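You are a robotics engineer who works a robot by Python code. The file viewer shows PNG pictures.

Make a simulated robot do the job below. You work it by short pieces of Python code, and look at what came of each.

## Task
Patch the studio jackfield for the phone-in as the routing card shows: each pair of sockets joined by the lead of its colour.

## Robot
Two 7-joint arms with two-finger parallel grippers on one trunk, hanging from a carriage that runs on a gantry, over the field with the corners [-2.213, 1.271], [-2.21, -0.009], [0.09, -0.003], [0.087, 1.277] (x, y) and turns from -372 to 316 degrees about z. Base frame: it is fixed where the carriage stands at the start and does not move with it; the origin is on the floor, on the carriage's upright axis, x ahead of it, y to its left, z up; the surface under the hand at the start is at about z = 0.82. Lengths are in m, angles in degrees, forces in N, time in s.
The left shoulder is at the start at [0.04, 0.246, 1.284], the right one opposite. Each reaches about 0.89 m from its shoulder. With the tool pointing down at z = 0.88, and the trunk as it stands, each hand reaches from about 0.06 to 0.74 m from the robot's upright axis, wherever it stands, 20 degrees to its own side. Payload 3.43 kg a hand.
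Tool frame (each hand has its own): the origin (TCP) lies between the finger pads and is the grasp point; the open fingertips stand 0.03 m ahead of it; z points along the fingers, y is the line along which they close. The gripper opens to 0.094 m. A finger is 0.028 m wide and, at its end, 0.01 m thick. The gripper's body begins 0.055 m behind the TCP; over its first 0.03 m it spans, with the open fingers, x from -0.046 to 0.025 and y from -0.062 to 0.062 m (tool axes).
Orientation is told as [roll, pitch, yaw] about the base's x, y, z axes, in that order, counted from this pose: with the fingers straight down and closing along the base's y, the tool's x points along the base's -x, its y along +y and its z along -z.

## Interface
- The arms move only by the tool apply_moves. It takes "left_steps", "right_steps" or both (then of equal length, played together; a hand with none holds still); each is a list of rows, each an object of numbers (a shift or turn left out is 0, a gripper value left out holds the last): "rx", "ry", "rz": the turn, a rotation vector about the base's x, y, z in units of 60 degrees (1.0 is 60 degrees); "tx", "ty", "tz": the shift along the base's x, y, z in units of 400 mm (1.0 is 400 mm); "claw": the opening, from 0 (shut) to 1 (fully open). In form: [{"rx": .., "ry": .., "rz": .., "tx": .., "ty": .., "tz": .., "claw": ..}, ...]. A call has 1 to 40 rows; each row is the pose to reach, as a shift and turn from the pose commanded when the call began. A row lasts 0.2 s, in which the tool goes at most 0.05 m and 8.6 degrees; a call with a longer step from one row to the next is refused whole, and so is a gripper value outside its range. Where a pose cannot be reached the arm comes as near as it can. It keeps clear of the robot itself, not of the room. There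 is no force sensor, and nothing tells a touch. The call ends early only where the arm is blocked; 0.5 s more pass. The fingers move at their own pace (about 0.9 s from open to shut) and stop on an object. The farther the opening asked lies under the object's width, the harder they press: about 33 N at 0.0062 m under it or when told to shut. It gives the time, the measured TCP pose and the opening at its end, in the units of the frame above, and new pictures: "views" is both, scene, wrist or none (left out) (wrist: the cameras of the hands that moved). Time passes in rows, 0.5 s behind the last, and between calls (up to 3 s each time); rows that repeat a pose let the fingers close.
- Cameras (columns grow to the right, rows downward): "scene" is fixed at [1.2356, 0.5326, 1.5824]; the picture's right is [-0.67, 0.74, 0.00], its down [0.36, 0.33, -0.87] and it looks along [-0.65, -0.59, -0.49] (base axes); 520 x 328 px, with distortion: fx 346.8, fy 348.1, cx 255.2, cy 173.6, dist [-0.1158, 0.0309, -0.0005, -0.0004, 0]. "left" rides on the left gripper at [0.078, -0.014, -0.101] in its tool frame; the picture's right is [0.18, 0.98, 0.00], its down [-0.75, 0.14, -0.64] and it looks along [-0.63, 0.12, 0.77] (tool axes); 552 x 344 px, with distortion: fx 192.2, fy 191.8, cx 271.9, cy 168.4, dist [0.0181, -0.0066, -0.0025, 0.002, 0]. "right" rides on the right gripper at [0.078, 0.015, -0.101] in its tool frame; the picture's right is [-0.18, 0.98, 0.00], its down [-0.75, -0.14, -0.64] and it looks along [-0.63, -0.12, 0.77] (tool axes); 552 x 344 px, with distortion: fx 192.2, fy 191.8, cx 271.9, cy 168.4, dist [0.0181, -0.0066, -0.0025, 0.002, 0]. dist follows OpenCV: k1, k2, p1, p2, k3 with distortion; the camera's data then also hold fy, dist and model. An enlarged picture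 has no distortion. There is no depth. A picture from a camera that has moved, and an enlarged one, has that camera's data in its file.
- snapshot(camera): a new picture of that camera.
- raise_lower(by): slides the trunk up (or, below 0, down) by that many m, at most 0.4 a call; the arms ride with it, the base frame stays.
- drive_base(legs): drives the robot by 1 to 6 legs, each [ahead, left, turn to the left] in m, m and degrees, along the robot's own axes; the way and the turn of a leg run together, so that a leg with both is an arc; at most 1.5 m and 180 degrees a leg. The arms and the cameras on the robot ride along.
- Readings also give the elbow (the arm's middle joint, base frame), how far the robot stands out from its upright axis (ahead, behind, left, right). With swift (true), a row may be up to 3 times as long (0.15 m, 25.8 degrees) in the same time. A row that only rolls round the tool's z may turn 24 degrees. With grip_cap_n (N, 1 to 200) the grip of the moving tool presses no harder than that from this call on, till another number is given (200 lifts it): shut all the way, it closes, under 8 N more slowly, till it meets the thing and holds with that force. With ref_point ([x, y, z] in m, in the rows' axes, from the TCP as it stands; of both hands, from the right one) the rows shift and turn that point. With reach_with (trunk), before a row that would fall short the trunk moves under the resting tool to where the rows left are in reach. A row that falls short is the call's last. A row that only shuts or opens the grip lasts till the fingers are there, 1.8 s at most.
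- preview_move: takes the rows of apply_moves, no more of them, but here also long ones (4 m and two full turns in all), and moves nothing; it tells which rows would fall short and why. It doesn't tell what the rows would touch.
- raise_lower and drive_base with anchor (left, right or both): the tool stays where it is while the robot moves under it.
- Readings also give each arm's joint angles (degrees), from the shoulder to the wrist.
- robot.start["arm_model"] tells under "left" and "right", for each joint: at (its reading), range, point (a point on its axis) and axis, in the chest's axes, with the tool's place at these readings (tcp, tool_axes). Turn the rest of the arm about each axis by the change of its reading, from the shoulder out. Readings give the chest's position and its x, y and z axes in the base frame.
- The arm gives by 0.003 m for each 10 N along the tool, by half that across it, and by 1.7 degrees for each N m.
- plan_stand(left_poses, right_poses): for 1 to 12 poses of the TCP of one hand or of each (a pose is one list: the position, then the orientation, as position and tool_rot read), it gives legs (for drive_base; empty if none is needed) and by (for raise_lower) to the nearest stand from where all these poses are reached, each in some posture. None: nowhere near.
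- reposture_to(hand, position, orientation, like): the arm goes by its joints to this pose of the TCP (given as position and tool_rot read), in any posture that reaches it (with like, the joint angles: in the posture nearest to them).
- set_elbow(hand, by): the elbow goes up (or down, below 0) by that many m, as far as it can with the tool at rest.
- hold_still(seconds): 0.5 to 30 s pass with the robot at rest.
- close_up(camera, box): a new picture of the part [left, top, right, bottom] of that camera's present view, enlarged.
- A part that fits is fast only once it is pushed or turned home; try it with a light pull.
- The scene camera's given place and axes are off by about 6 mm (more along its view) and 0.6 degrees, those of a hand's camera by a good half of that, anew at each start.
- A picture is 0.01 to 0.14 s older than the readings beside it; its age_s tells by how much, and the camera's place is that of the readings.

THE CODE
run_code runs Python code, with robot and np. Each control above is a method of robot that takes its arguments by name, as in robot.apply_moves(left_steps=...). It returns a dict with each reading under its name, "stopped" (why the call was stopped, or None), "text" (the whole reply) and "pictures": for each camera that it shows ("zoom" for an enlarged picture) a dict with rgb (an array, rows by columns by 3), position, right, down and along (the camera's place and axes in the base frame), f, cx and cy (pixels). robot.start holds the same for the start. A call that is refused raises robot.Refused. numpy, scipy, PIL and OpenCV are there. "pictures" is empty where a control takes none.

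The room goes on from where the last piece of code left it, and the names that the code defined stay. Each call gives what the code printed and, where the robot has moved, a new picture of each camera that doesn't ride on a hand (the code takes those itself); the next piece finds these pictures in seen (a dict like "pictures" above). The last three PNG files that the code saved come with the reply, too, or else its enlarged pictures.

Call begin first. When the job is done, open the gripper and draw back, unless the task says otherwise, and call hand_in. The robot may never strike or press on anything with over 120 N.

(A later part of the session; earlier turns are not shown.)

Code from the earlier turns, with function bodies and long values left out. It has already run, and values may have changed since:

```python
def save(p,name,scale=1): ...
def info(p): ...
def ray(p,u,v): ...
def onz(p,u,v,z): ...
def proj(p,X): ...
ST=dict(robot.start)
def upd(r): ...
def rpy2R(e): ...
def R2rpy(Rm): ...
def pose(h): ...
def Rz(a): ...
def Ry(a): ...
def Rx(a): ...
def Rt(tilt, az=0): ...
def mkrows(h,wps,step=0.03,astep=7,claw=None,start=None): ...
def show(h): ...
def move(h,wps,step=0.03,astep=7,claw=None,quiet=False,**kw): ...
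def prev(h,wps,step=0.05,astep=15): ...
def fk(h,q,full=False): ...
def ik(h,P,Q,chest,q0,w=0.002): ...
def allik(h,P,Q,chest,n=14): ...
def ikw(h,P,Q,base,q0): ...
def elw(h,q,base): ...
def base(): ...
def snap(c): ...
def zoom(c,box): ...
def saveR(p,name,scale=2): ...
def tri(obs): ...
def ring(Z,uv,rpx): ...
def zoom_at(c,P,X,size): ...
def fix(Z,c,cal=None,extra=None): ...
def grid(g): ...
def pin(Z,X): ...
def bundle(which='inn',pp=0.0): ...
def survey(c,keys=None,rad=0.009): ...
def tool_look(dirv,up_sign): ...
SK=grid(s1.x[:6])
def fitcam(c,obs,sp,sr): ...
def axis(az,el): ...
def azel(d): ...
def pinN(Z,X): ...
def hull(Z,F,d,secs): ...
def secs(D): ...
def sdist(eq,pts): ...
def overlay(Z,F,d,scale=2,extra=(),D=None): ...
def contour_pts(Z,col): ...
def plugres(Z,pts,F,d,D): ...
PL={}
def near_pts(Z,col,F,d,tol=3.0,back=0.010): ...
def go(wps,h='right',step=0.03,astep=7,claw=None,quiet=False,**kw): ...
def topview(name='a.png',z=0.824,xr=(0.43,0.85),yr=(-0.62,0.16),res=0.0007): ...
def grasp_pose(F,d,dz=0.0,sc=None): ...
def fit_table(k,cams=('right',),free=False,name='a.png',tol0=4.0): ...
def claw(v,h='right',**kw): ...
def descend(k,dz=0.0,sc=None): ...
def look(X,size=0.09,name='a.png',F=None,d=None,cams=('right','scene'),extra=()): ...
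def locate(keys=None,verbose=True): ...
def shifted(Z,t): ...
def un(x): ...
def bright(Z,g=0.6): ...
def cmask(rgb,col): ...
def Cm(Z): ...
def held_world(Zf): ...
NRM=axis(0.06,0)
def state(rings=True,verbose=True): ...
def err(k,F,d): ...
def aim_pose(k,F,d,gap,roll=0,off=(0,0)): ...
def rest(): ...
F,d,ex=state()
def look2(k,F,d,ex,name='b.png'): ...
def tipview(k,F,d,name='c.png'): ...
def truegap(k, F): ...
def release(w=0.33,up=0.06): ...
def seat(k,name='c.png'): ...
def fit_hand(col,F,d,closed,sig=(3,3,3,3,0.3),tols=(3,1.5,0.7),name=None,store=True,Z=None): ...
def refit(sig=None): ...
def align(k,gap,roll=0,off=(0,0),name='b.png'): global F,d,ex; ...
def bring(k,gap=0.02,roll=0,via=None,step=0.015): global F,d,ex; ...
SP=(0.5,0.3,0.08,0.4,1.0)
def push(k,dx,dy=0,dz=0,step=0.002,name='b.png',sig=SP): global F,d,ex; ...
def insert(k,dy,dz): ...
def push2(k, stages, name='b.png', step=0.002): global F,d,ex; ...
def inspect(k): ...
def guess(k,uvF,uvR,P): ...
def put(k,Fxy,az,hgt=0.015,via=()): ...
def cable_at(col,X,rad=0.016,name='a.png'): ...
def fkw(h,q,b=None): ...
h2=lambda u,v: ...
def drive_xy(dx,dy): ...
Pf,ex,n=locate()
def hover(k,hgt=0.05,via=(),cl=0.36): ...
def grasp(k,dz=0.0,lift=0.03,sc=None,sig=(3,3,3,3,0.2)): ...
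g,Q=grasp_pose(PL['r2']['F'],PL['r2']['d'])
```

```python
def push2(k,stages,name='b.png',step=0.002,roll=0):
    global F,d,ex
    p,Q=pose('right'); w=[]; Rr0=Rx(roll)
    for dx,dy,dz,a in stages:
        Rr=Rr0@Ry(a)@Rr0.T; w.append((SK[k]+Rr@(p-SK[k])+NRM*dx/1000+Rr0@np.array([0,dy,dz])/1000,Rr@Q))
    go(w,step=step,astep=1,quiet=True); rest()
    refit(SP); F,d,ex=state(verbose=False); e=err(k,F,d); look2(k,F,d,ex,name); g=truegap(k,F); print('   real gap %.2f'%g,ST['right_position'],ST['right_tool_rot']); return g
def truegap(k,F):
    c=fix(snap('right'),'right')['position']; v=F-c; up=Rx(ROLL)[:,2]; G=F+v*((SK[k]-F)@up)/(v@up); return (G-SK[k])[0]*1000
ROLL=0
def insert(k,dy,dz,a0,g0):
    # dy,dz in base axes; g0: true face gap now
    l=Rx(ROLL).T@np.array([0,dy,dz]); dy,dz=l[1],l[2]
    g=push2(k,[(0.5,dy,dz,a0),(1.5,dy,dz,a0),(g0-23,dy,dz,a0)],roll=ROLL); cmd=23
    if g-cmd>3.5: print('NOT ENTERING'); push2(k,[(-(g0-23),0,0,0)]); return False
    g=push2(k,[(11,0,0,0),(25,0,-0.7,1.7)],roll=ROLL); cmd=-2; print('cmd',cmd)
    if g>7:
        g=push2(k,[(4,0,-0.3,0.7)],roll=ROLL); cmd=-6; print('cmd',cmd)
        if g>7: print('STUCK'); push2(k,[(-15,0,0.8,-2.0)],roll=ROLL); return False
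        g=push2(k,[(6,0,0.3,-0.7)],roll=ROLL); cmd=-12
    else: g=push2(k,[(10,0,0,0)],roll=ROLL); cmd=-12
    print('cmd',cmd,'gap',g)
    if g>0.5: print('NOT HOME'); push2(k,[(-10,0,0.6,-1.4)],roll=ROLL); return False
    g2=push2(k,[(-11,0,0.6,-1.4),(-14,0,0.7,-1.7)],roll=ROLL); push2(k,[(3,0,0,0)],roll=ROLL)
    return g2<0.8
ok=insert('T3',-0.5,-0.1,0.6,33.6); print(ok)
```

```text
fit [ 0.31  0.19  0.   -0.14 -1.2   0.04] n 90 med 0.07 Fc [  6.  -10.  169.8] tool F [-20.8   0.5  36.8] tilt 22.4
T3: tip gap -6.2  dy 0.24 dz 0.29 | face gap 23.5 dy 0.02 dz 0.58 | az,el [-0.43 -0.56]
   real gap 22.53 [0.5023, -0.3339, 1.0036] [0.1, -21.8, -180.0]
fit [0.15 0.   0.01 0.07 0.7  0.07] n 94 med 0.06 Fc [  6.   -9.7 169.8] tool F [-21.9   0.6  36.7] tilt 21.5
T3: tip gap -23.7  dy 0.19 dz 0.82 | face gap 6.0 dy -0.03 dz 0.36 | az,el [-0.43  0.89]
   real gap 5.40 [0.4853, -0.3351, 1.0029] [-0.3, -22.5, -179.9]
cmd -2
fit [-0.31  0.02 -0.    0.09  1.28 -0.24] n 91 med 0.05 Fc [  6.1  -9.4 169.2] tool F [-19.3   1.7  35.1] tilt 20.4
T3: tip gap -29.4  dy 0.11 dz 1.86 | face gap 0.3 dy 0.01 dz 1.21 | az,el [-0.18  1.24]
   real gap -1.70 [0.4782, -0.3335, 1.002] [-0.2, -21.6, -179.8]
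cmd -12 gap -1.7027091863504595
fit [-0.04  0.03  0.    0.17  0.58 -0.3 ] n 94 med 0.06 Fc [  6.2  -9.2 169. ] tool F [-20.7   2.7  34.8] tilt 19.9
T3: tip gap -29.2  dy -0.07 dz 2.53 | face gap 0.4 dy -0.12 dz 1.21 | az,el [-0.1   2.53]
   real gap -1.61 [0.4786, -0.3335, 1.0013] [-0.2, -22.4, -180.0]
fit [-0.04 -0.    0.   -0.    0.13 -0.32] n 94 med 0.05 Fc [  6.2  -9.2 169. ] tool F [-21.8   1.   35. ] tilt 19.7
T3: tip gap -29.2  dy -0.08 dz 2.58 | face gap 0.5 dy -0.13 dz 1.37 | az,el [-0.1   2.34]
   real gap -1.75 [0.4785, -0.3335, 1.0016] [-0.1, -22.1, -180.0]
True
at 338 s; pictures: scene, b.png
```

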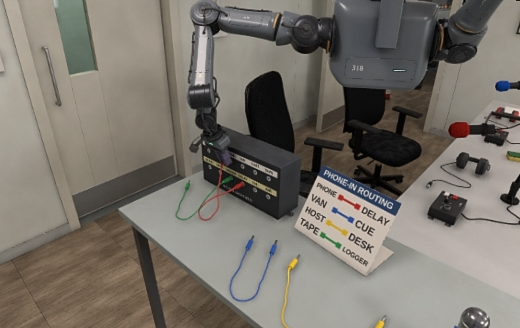

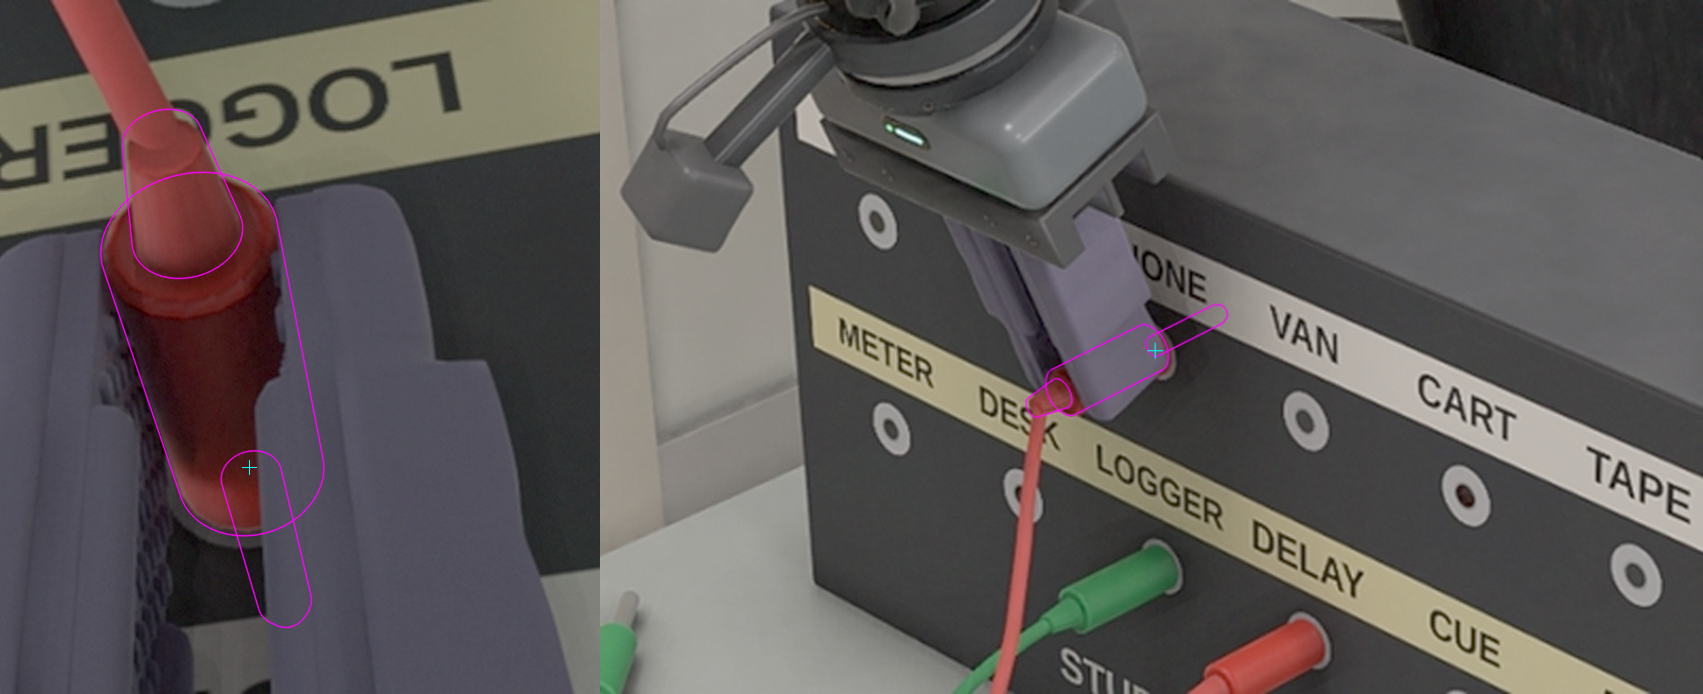

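```python
release(); inspect('T3')
```

```text
locate ['B1', 'T1', 'B2', 'T2', 'T4', 'B5', 'T5', 'B6', 'T6'] [-0.79  0.87  0.1  -0.09  0.03 -0.04] rms 0.029
at 343 s; pictures: scene, b.png, a.png, c.png
```

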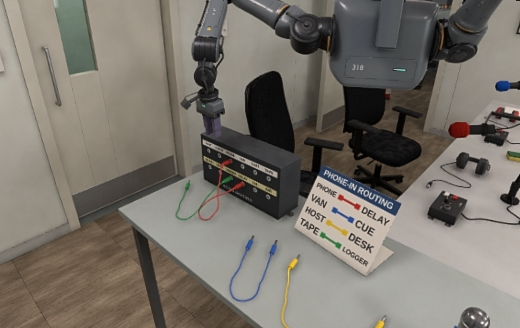

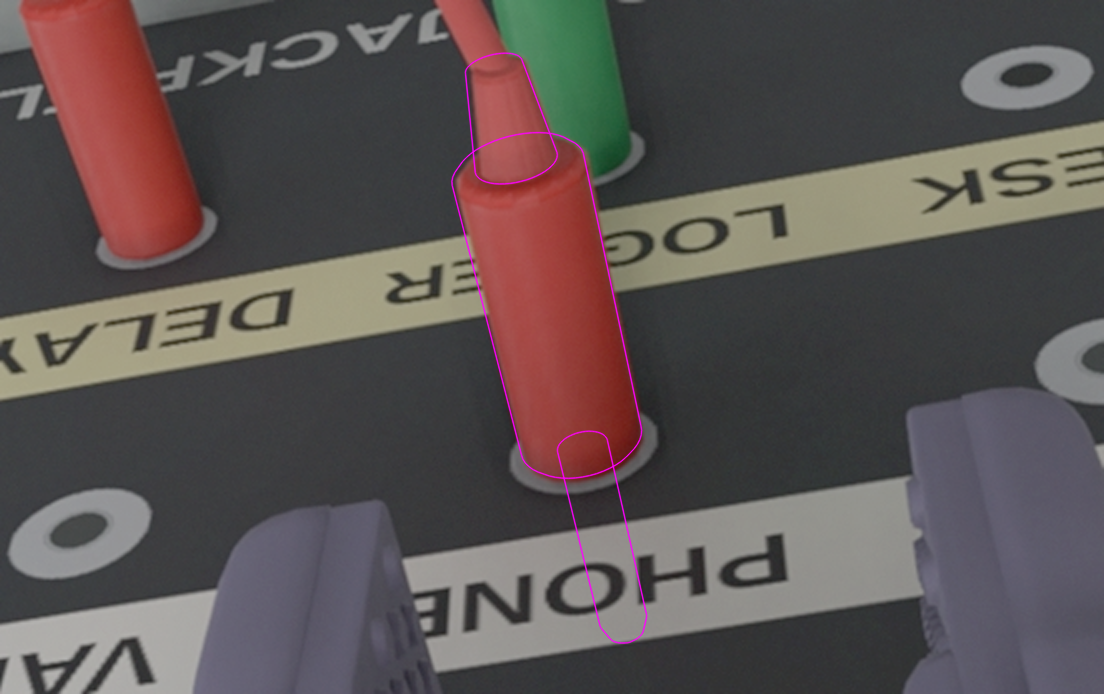

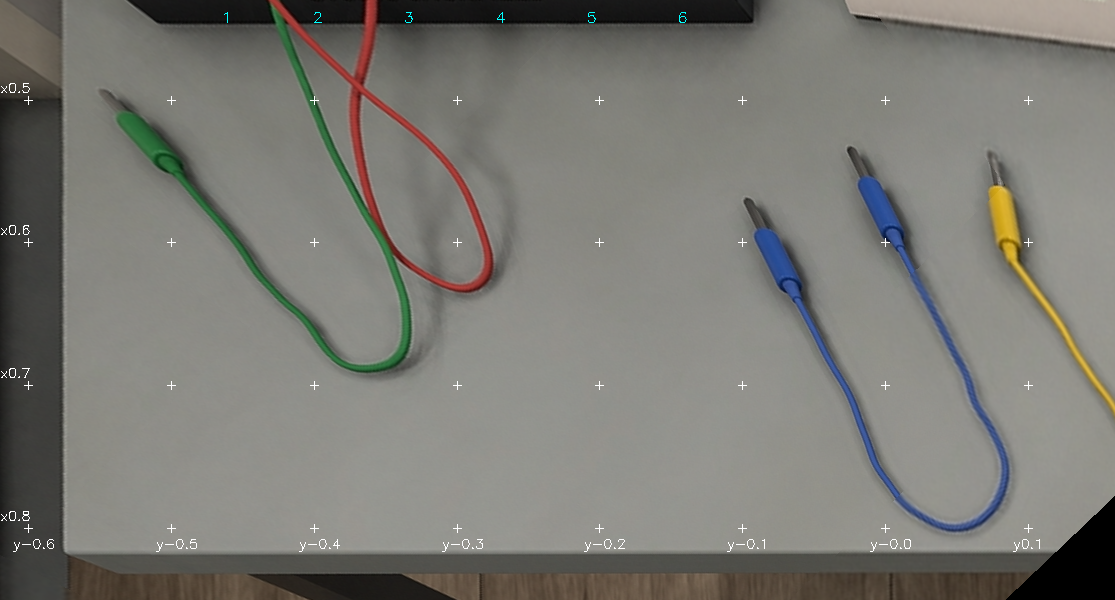

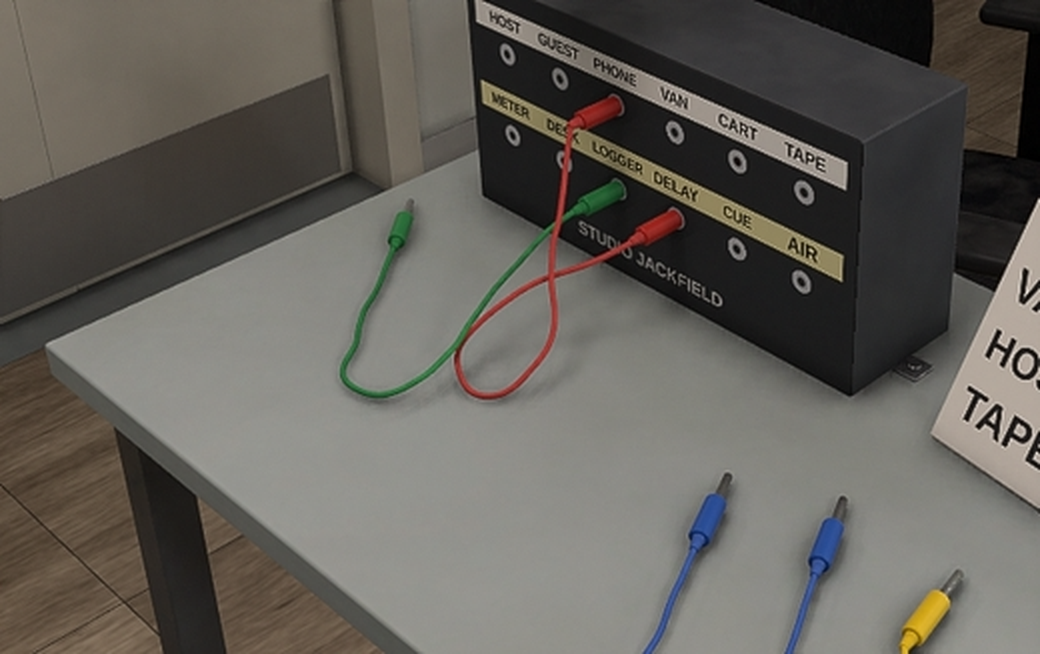

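```python
fit_table('b1',('scene',),tol0=5)
g,Q=grasp_pose(PL['b1']['F'],PL['b1']['d'])
hover('b1',0.035,[([0.58,-0.25,1.05],Rt(8,5)),([0.62,-0.12,0.95],Rt(15,20))],0.36); fit_table('b1',('right','scene'))
```

```text
b1 F [ 0.5999 -0.08    0.8287] az,el [26.8  0. ] moved mm [ 0.  -0.6 -0. ] med 0.2 [70]
right p [0.6293, -0.0693, 0.8883] rot [-0.1, -21.3, -153.2] w 0.034 j [63.5, 43.5, -102.2, 63.6, -72.9, 6.6, -60.7] el [0.5661, -0.1991, 1.3082] chest 1.4295 stop None
b1 F [ 0.5994 -0.0807  0.8287] az,el [26.3  0. ] moved mm [-0.4 -0.7  0. ] med 1.04 [168, 55]
at 346 s; pictures: scene, a.png
```

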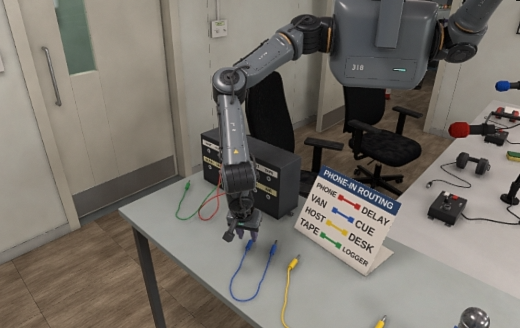

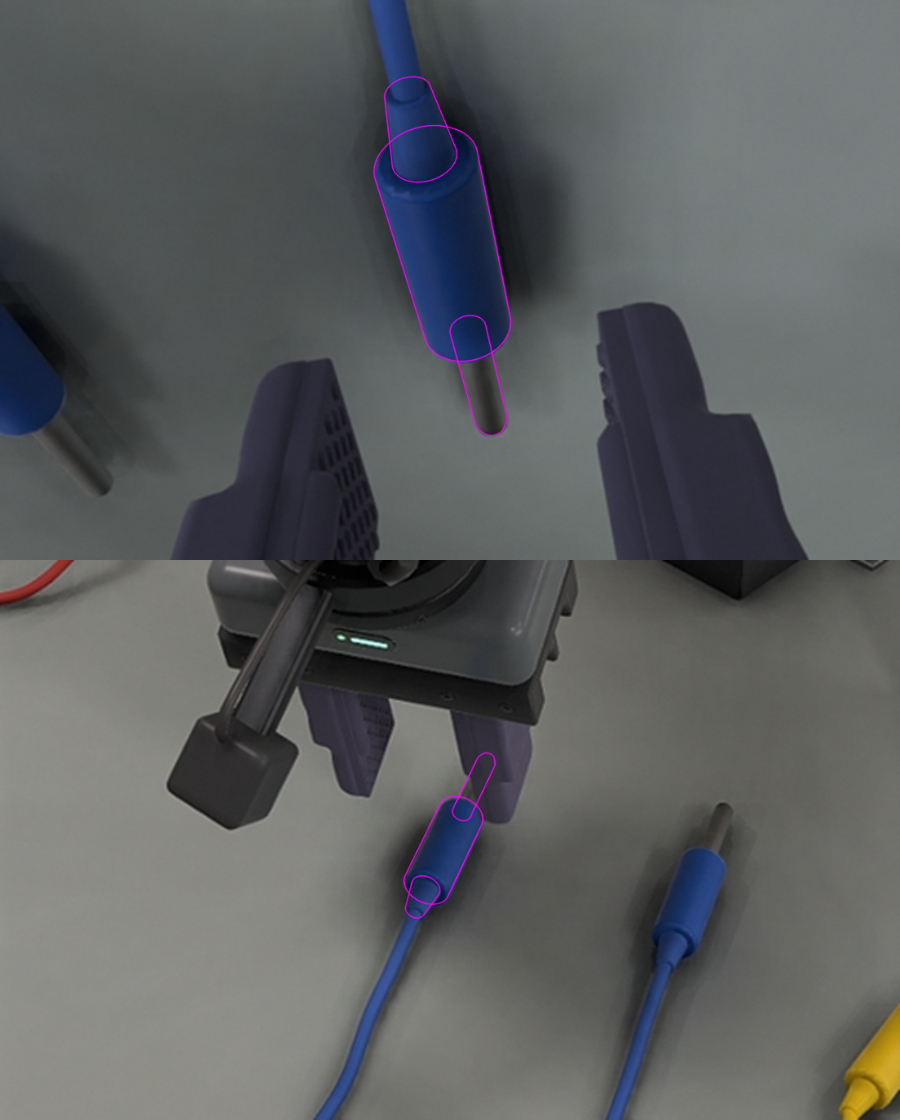

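```python
grasp('b1')
bring('B5',via=lambda p,Q,pa,Qa:[(np.array([0.575,-0.17,0.905]),Qa)])
saveR(zoom('scene',[135,140,320,300]),'c.png',2)
```

```text
right p [0.6272, -0.066, 0.8546] rot [0.0, -21.8, -153.7] w 0.034 j [60.4, 38.5, -103.5, 54.8, -70.2, 8.5, -63.5] el [0.5593, -0.1767, 1.2847] chest 1.4295 stop None
target [ 0.6282 -0.0665  0.8559]
fit [-2.72  0.3   1.09  0.29 -0.08 -0.01] n 421 med 0.15 Fc [  5.9 -10.3 165.2] tool F [-17.4   1.2  33.8] tilt 21.8
trim [3.4 1.1 2. ]
fit [ 0.69 -1.   -0.3  -0.08  0.15 -0.01] n 408 med 0.17 Fc [  4.7 -10.5 169.7] tool F [-19.9  -0.8  36.8] tilt 21.6
width 0.0137
fit [ 0.05  1.53  0.22 -0.1  -0.21  0.03] n 94 med 0.04 Fc [  6.2 -10.5 169.5] tool F [-20.    0.7  36.7] tilt 21.8
fit [ 0.04 -0.07  0.06 -0.06  0.58 -0.25] n 95 med 0.04 Fc [  6.2 -10.3 169.4] tool F [-20.8   0.5  35.2] tilt 21.3
right p [0.5289, -0.2081, 0.9279] rot [0.1, -21.6, -179.8] w 0.0137 j [51.2, 77.5, -93.6, 99.2, -62.7, 3.4, -36.7] el [0.5063, -0.3848, 1.3648] chest 1.4295 stop None
fit [ 0.02 -0.09  0.03 -0.39  0.34 -0.22] n 97 med 0.06 Fc [  5.9 -10.1 169.4] tool F [-19.8  -0.9  36.3] tilt 21.0
locate ['B2', 'T2'] [ 0.15 -0.4  -0.29 -0.01 -0.03  0.02] rms 0.005
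B5: tip gap 22.1  dy -0.88 dz 0.43 | face gap 51.8 dy -0.96 dz 0.12 | az,el [-0.16  0.59]
at 357 s; pictures: scene, a.png, b.png, c.png
```

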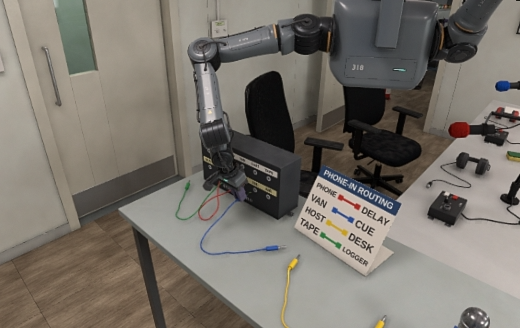

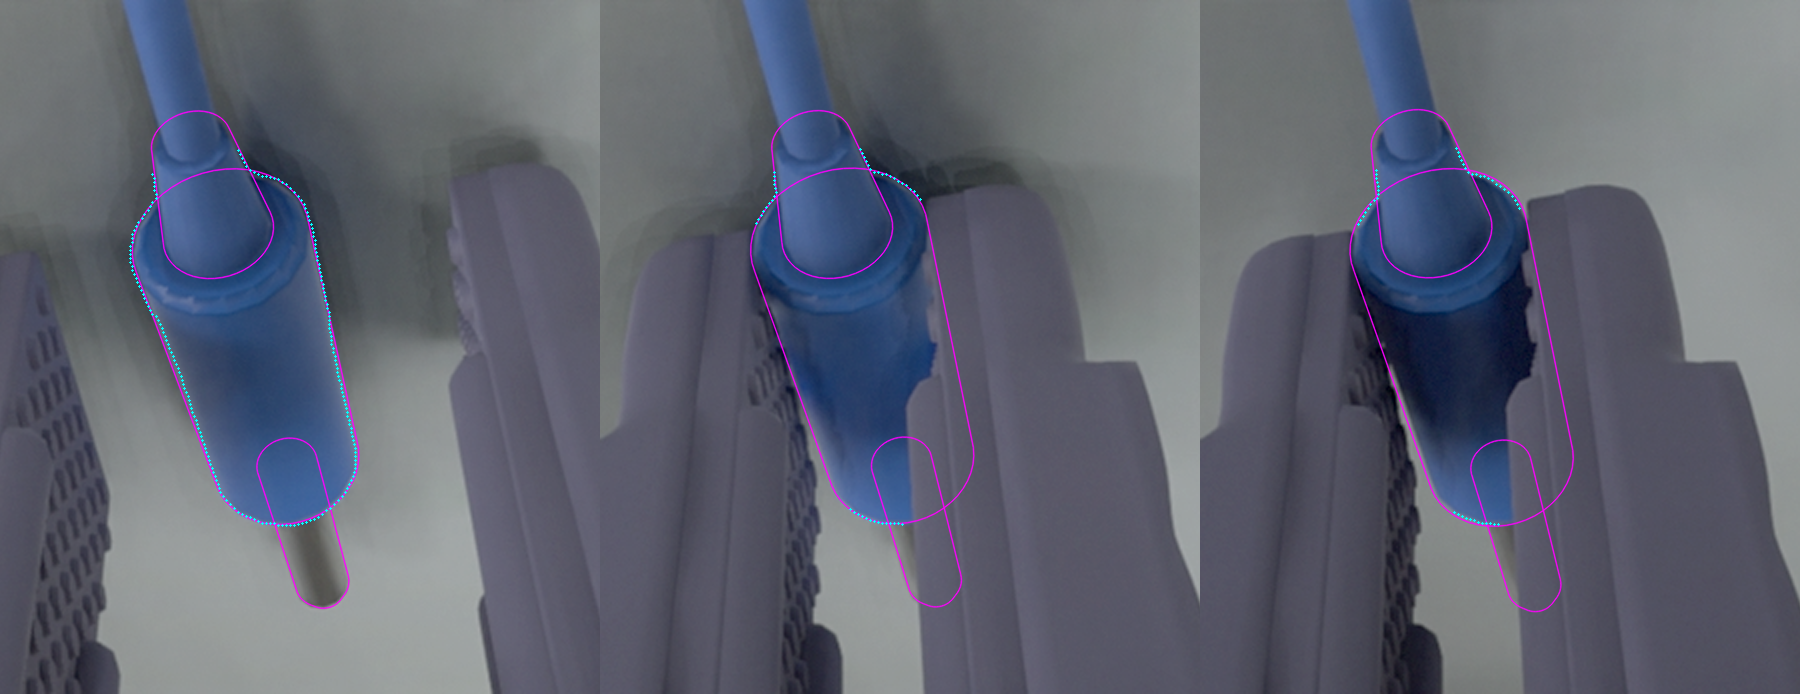

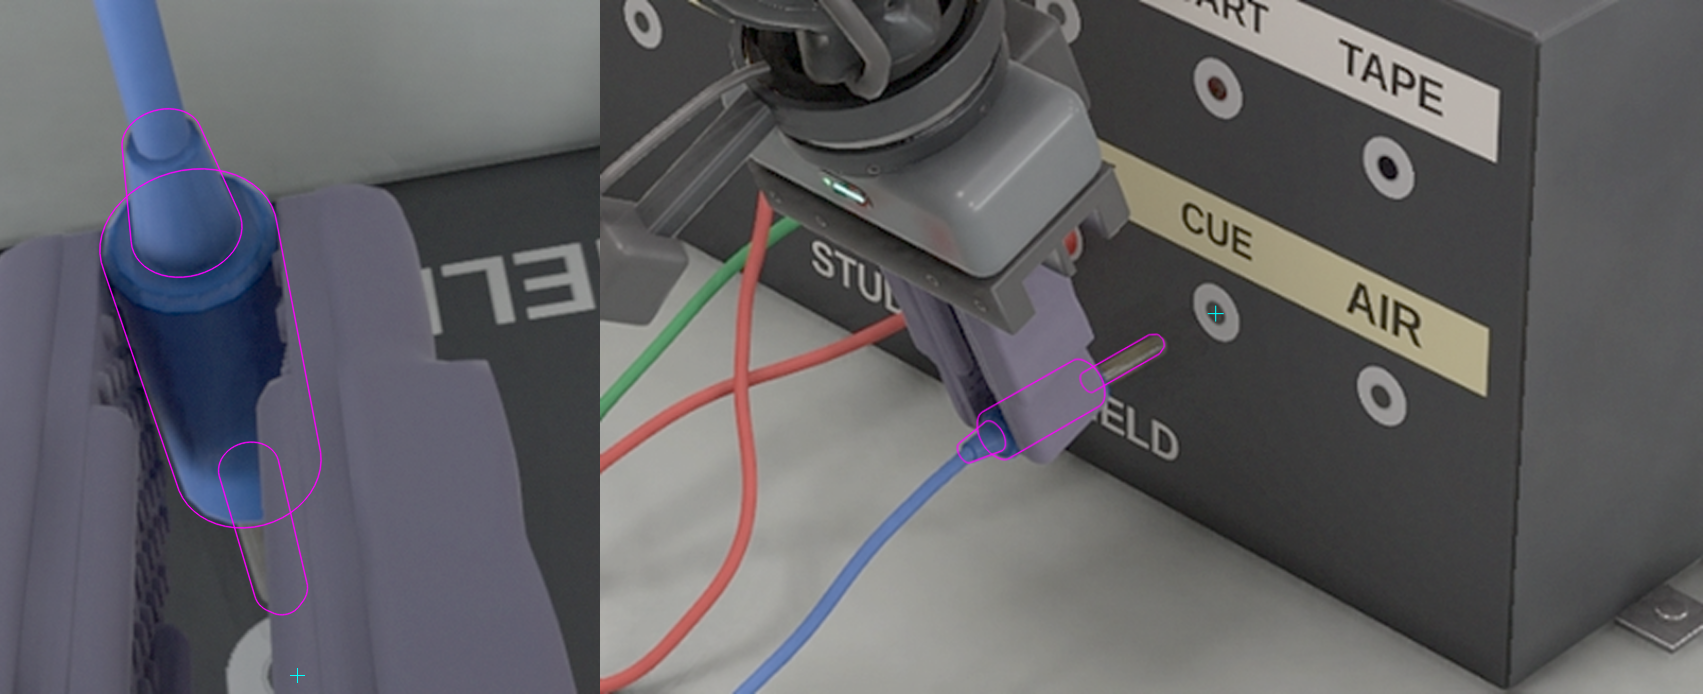

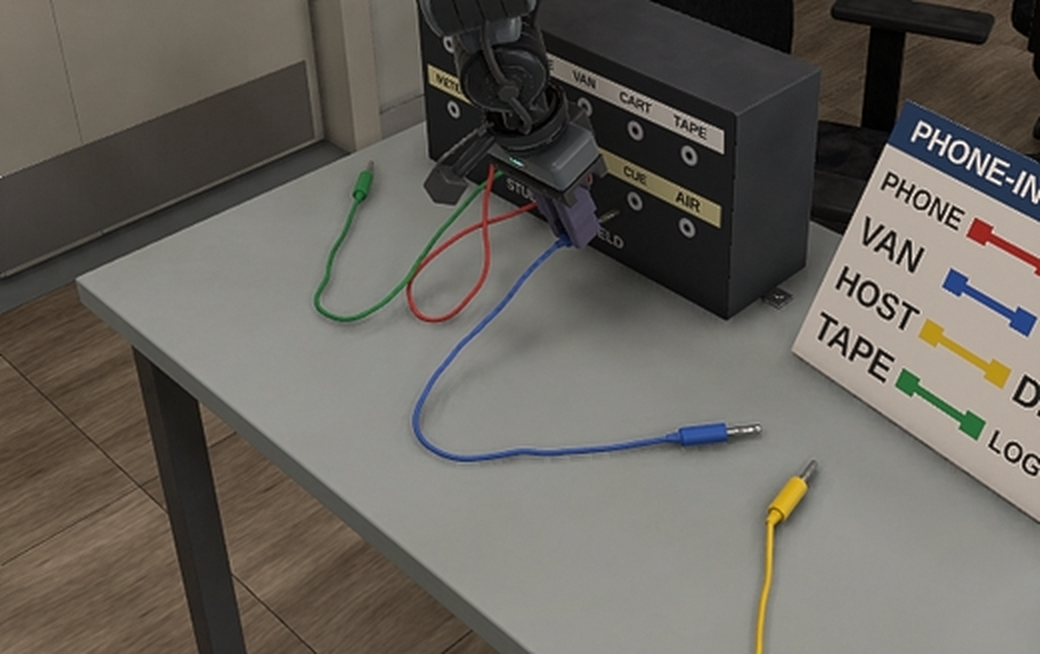

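```python
align('B5',0.005); tipview('B5',F,d)
```

```text
fit [ 0.01 -0.06  0.   -0.24 -1.14  0.1 ] n 90 med 0.08 Fc [  5.7 -10.4 169.7] tool F [-20.6  -0.2  35.3] tilt 22.1
locate ['B2', 'B6'] [ 0.47 -0.01 -0.69  0.04 -0.03  0.02] rms 0.004
B5: tip gap 3.8  dy -0.65 dz -2.02 | face gap 33.5 dy -0.88 dz -1.53 | az,el [-0.43 -0.95]
at 358 s; pictures: scene, b.png, c.png
```

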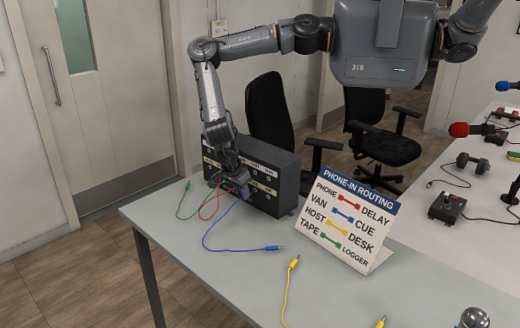

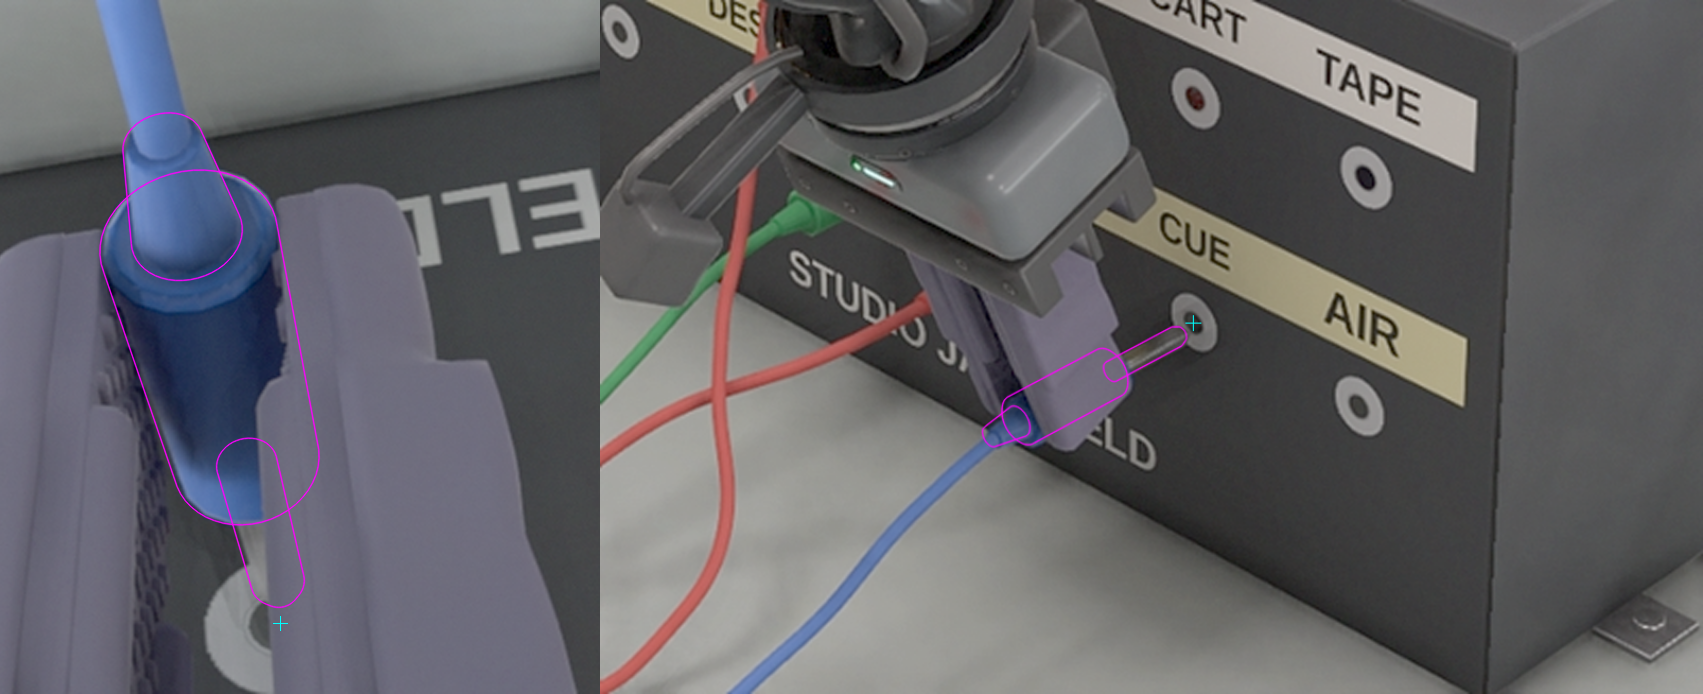

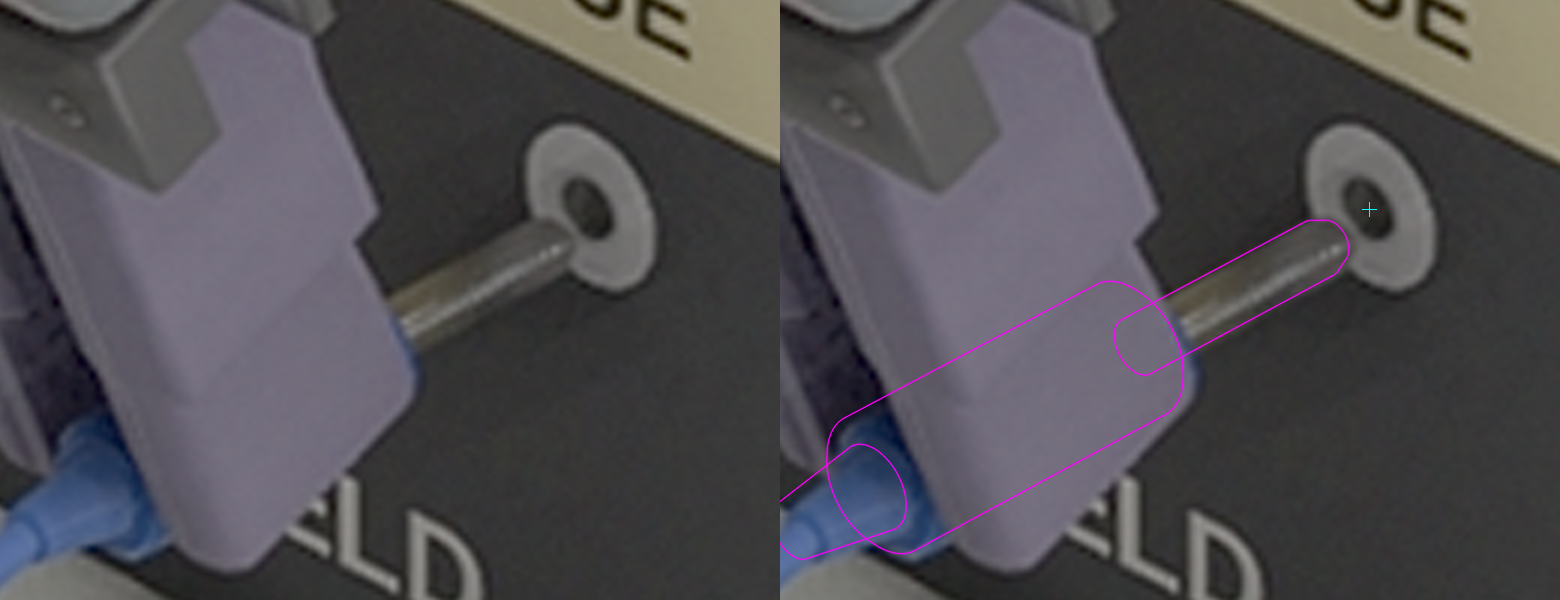

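```python
align('B5',0.005,off=(-0.0001,0.0003)); tipview('B5',F,d)
```

```text
fit [-0.03  0.06 -0.03  0.15  0.04  0.17] n 88 med 0.06 Fc [  5.9 -10.5 169.6] tool F [-19.8   0.6  37.8] tilt 22.2
locate ['B2', 'B6'] [ 0.22 -0.61  0.3   0.01  0.01  0.05] rms 0.003
B5: tip gap 5.7  dy 0.66 dz 0.88 | face gap 35.4 dy 0.78 dz 0.97 | az,el [ 0.22 -0.19]
at 360 s; pictures: scene, b.png, c.png
```

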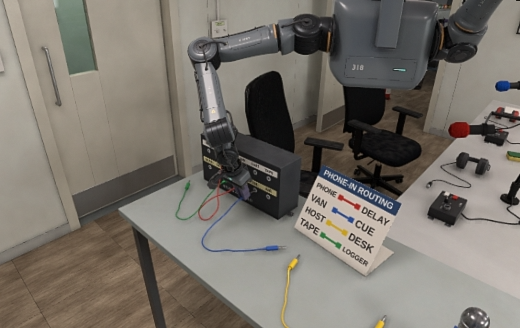

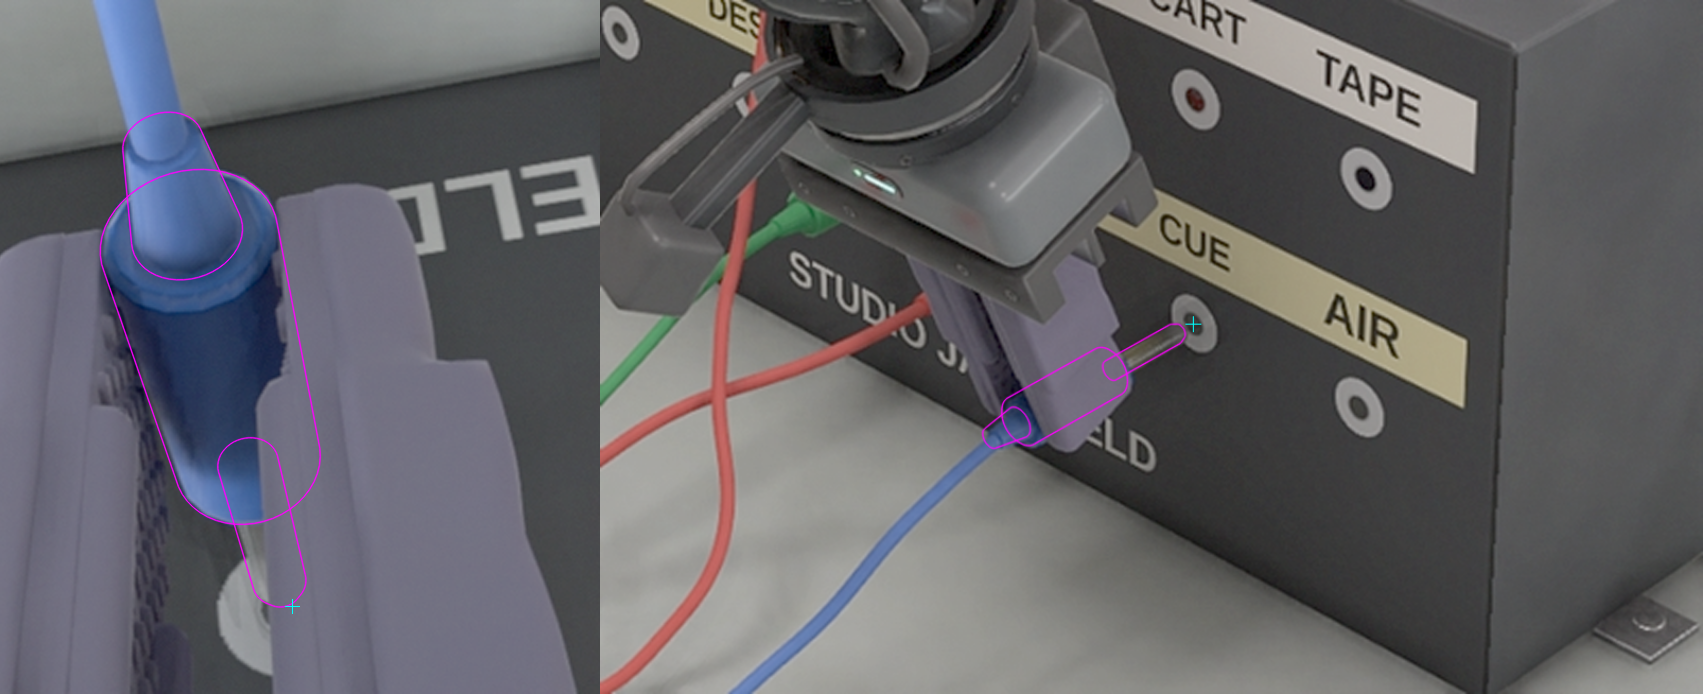

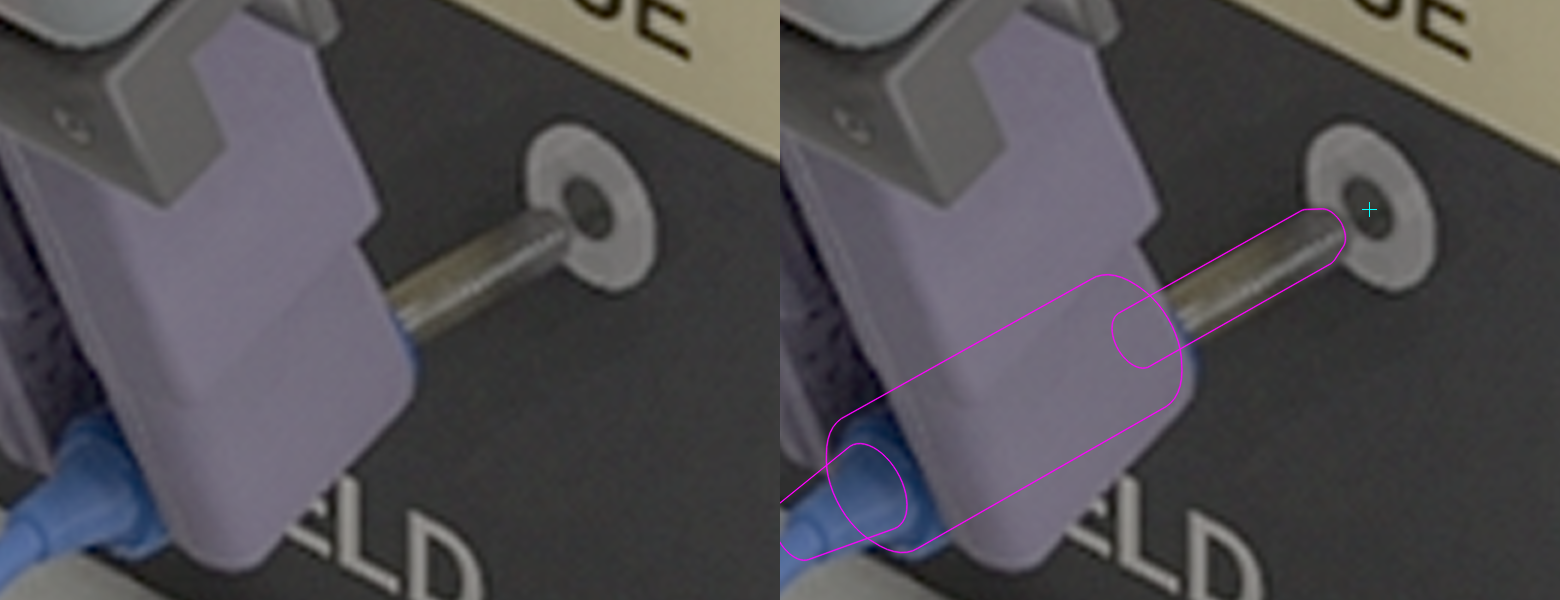

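```python
ok=insert('B5',-0.6,-0.4,0.3,34.5); print(ok)
if ok: release(); inspect('B5')
```

```text
fit [ 0.01  0.01  0.   -0.21  0.52  0.12] n 89 med 0.08 Fc [  5.8 -10.3 169.5] tool F [-20.5   0.8  37.7] tilt 21.6
B5: tip gap -6.8  dy 0.58 dz 0.36 | face gap 22.9 dy 0.46 dz 0.15 | az,el [-0.24  0.4 ]
   real gap 22.67 [0.502, -0.2052, 0.9283] [0.1, -22.0, -179.7]
fit [-0.09  0.15  0.    0.45  0.38  0.1 ] n 87 med 0.05 Fc [  6.1 -10.2 169.3] tool F [-19.6  -0.1  36.3] tilt 21.3
B5: tip gap -24.0  dy 0.06 dz 1.70 | face gap 5.7 dy 0.16 dz 0.82 | az,el [0.2  1.69]
   real gap 4.34 [0.4841, -0.2056, 0.9277] [0.3, -23.0, -179.7]
cmd -2
fit [-0.07  0.03 -0.    0.1  -0.2   0.08] n 88 med 0.03 Fc [  6.2 -10.3 169.3] tool F [-20.1   0.2  36.5] tilt 21.4
B5: tip gap -29.1  dy 0.12 dz 1.26 | face gap 0.6 dy 0.33 dz 0.81 | az,el [0.4  0.87]
   real gap -0.71 [0.479, -0.205, 0.9284] [0.5, -22.3, -179.7]
cmd -12 gap -0.7063634357276638
fit [ 0.06 -0.08  0.   -0.18 -0.14  0.07] n 91 med 0.04 Fc [  6.  -10.3 169.4] tool F [-20.1   1.   36.4] tilt 21.5
B5: tip gap -28.7  dy 0.07 dz 1.32 | face gap 1.0 dy 0.21 dz 0.78 | az,el [0.28 1.04]
   real gap -0.29 [0.4792, -0.2051, 0.9281] [0.1, -22.6, -179.7]
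fit [ 0.05 -0.    0.   -0.    0.21  0.09] n 89 med 0.05 Fc [  6.  -10.2 169.4] tool F [-20.    2.4  37.1] tilt 21.4
B5: tip gap -28.8  dy 0.08 dz 1.20 | face gap 0.9 dy 0.17 dz 0.74 | az,el [0.18 0.88]
   real gap -0.34 [0.479, -0.2051, 0.9282] [0.1, -22.3, -179.5]
True
locate ['B1', 'T1', 'B2', 'T2', 'T5', 'B6', 'T6'] [-0.47  0.35 -0.37 -0.03  0.03 -0.01] rms 0.031
at 375 s; pictures: scene, b.png, a.png, c.png
```

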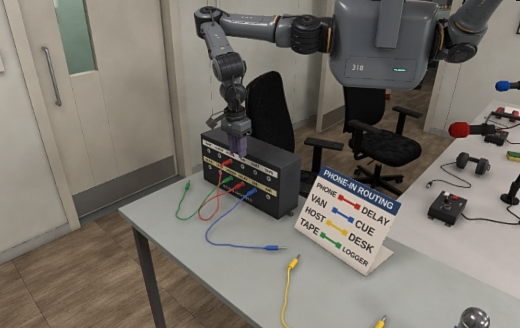

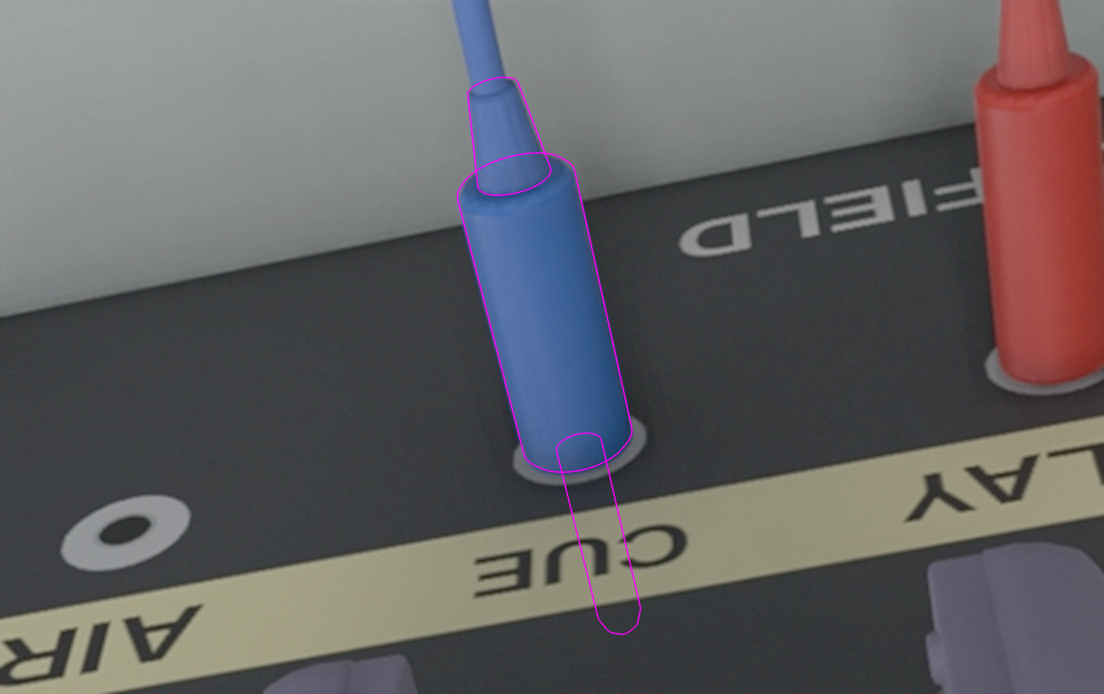

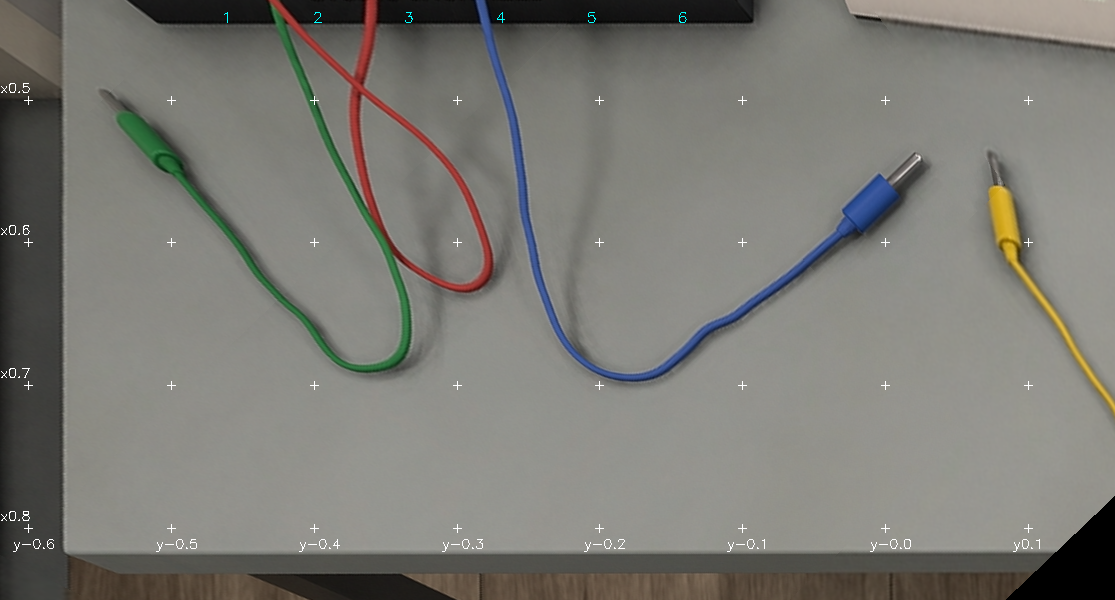

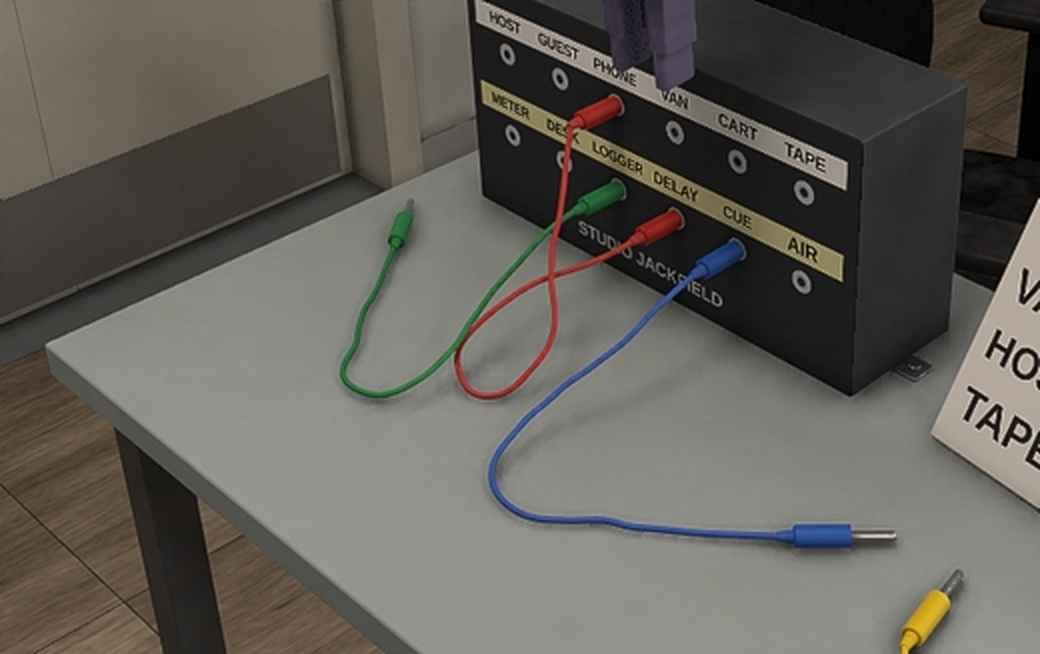

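```python
show('right')
PL['b2'].update(F=np.array([0.563,0.005,0.8287]),d=axis(-47,0))
fit_table('b2',('scene',),tol0=6)
g,Q=grasp_pose(PL['b2']['F'],PL['b2']['d'])
hover('b2',0.035,[([0.57,-0.12,1.03],Rt(10,-20)),(g+[0,0,0.10],Q)],0.36); fit_table('b2',('right','scene'))
```

```text
right p [0.5096, -0.2276, 1.0914] rot [0.2, -4.9, 179.9] w 0.0314 j [63.5, 103.8, -84.9, 134.1, -73.0, -5.4, -25.2] el [0.4093, -0.4634, 1.4543] chest 1.4294 stop None
b2 F [0.564  0.0063 0.8287] az,el [-45.5   0. ] moved mm [1.  1.3 0. ] med 0.34 [95]
right p [0.5886, -0.0125, 0.8888] rot [0.0, -22.3, 134.9] w 0.0343 j [49.7, 56.7, -86.2, 83.5, -52.2, 4.5, 10.9] el [0.5374, -0.2871, 1.298] chest 1.4327 stop None
b2 F [0.564  0.0062 0.8287] az,el [-46.2  -0. ] moved mm [-0.  -0.1 -0. ] med 0.45 [166, 76]
at 379 s; pictures: scene, a.png
```

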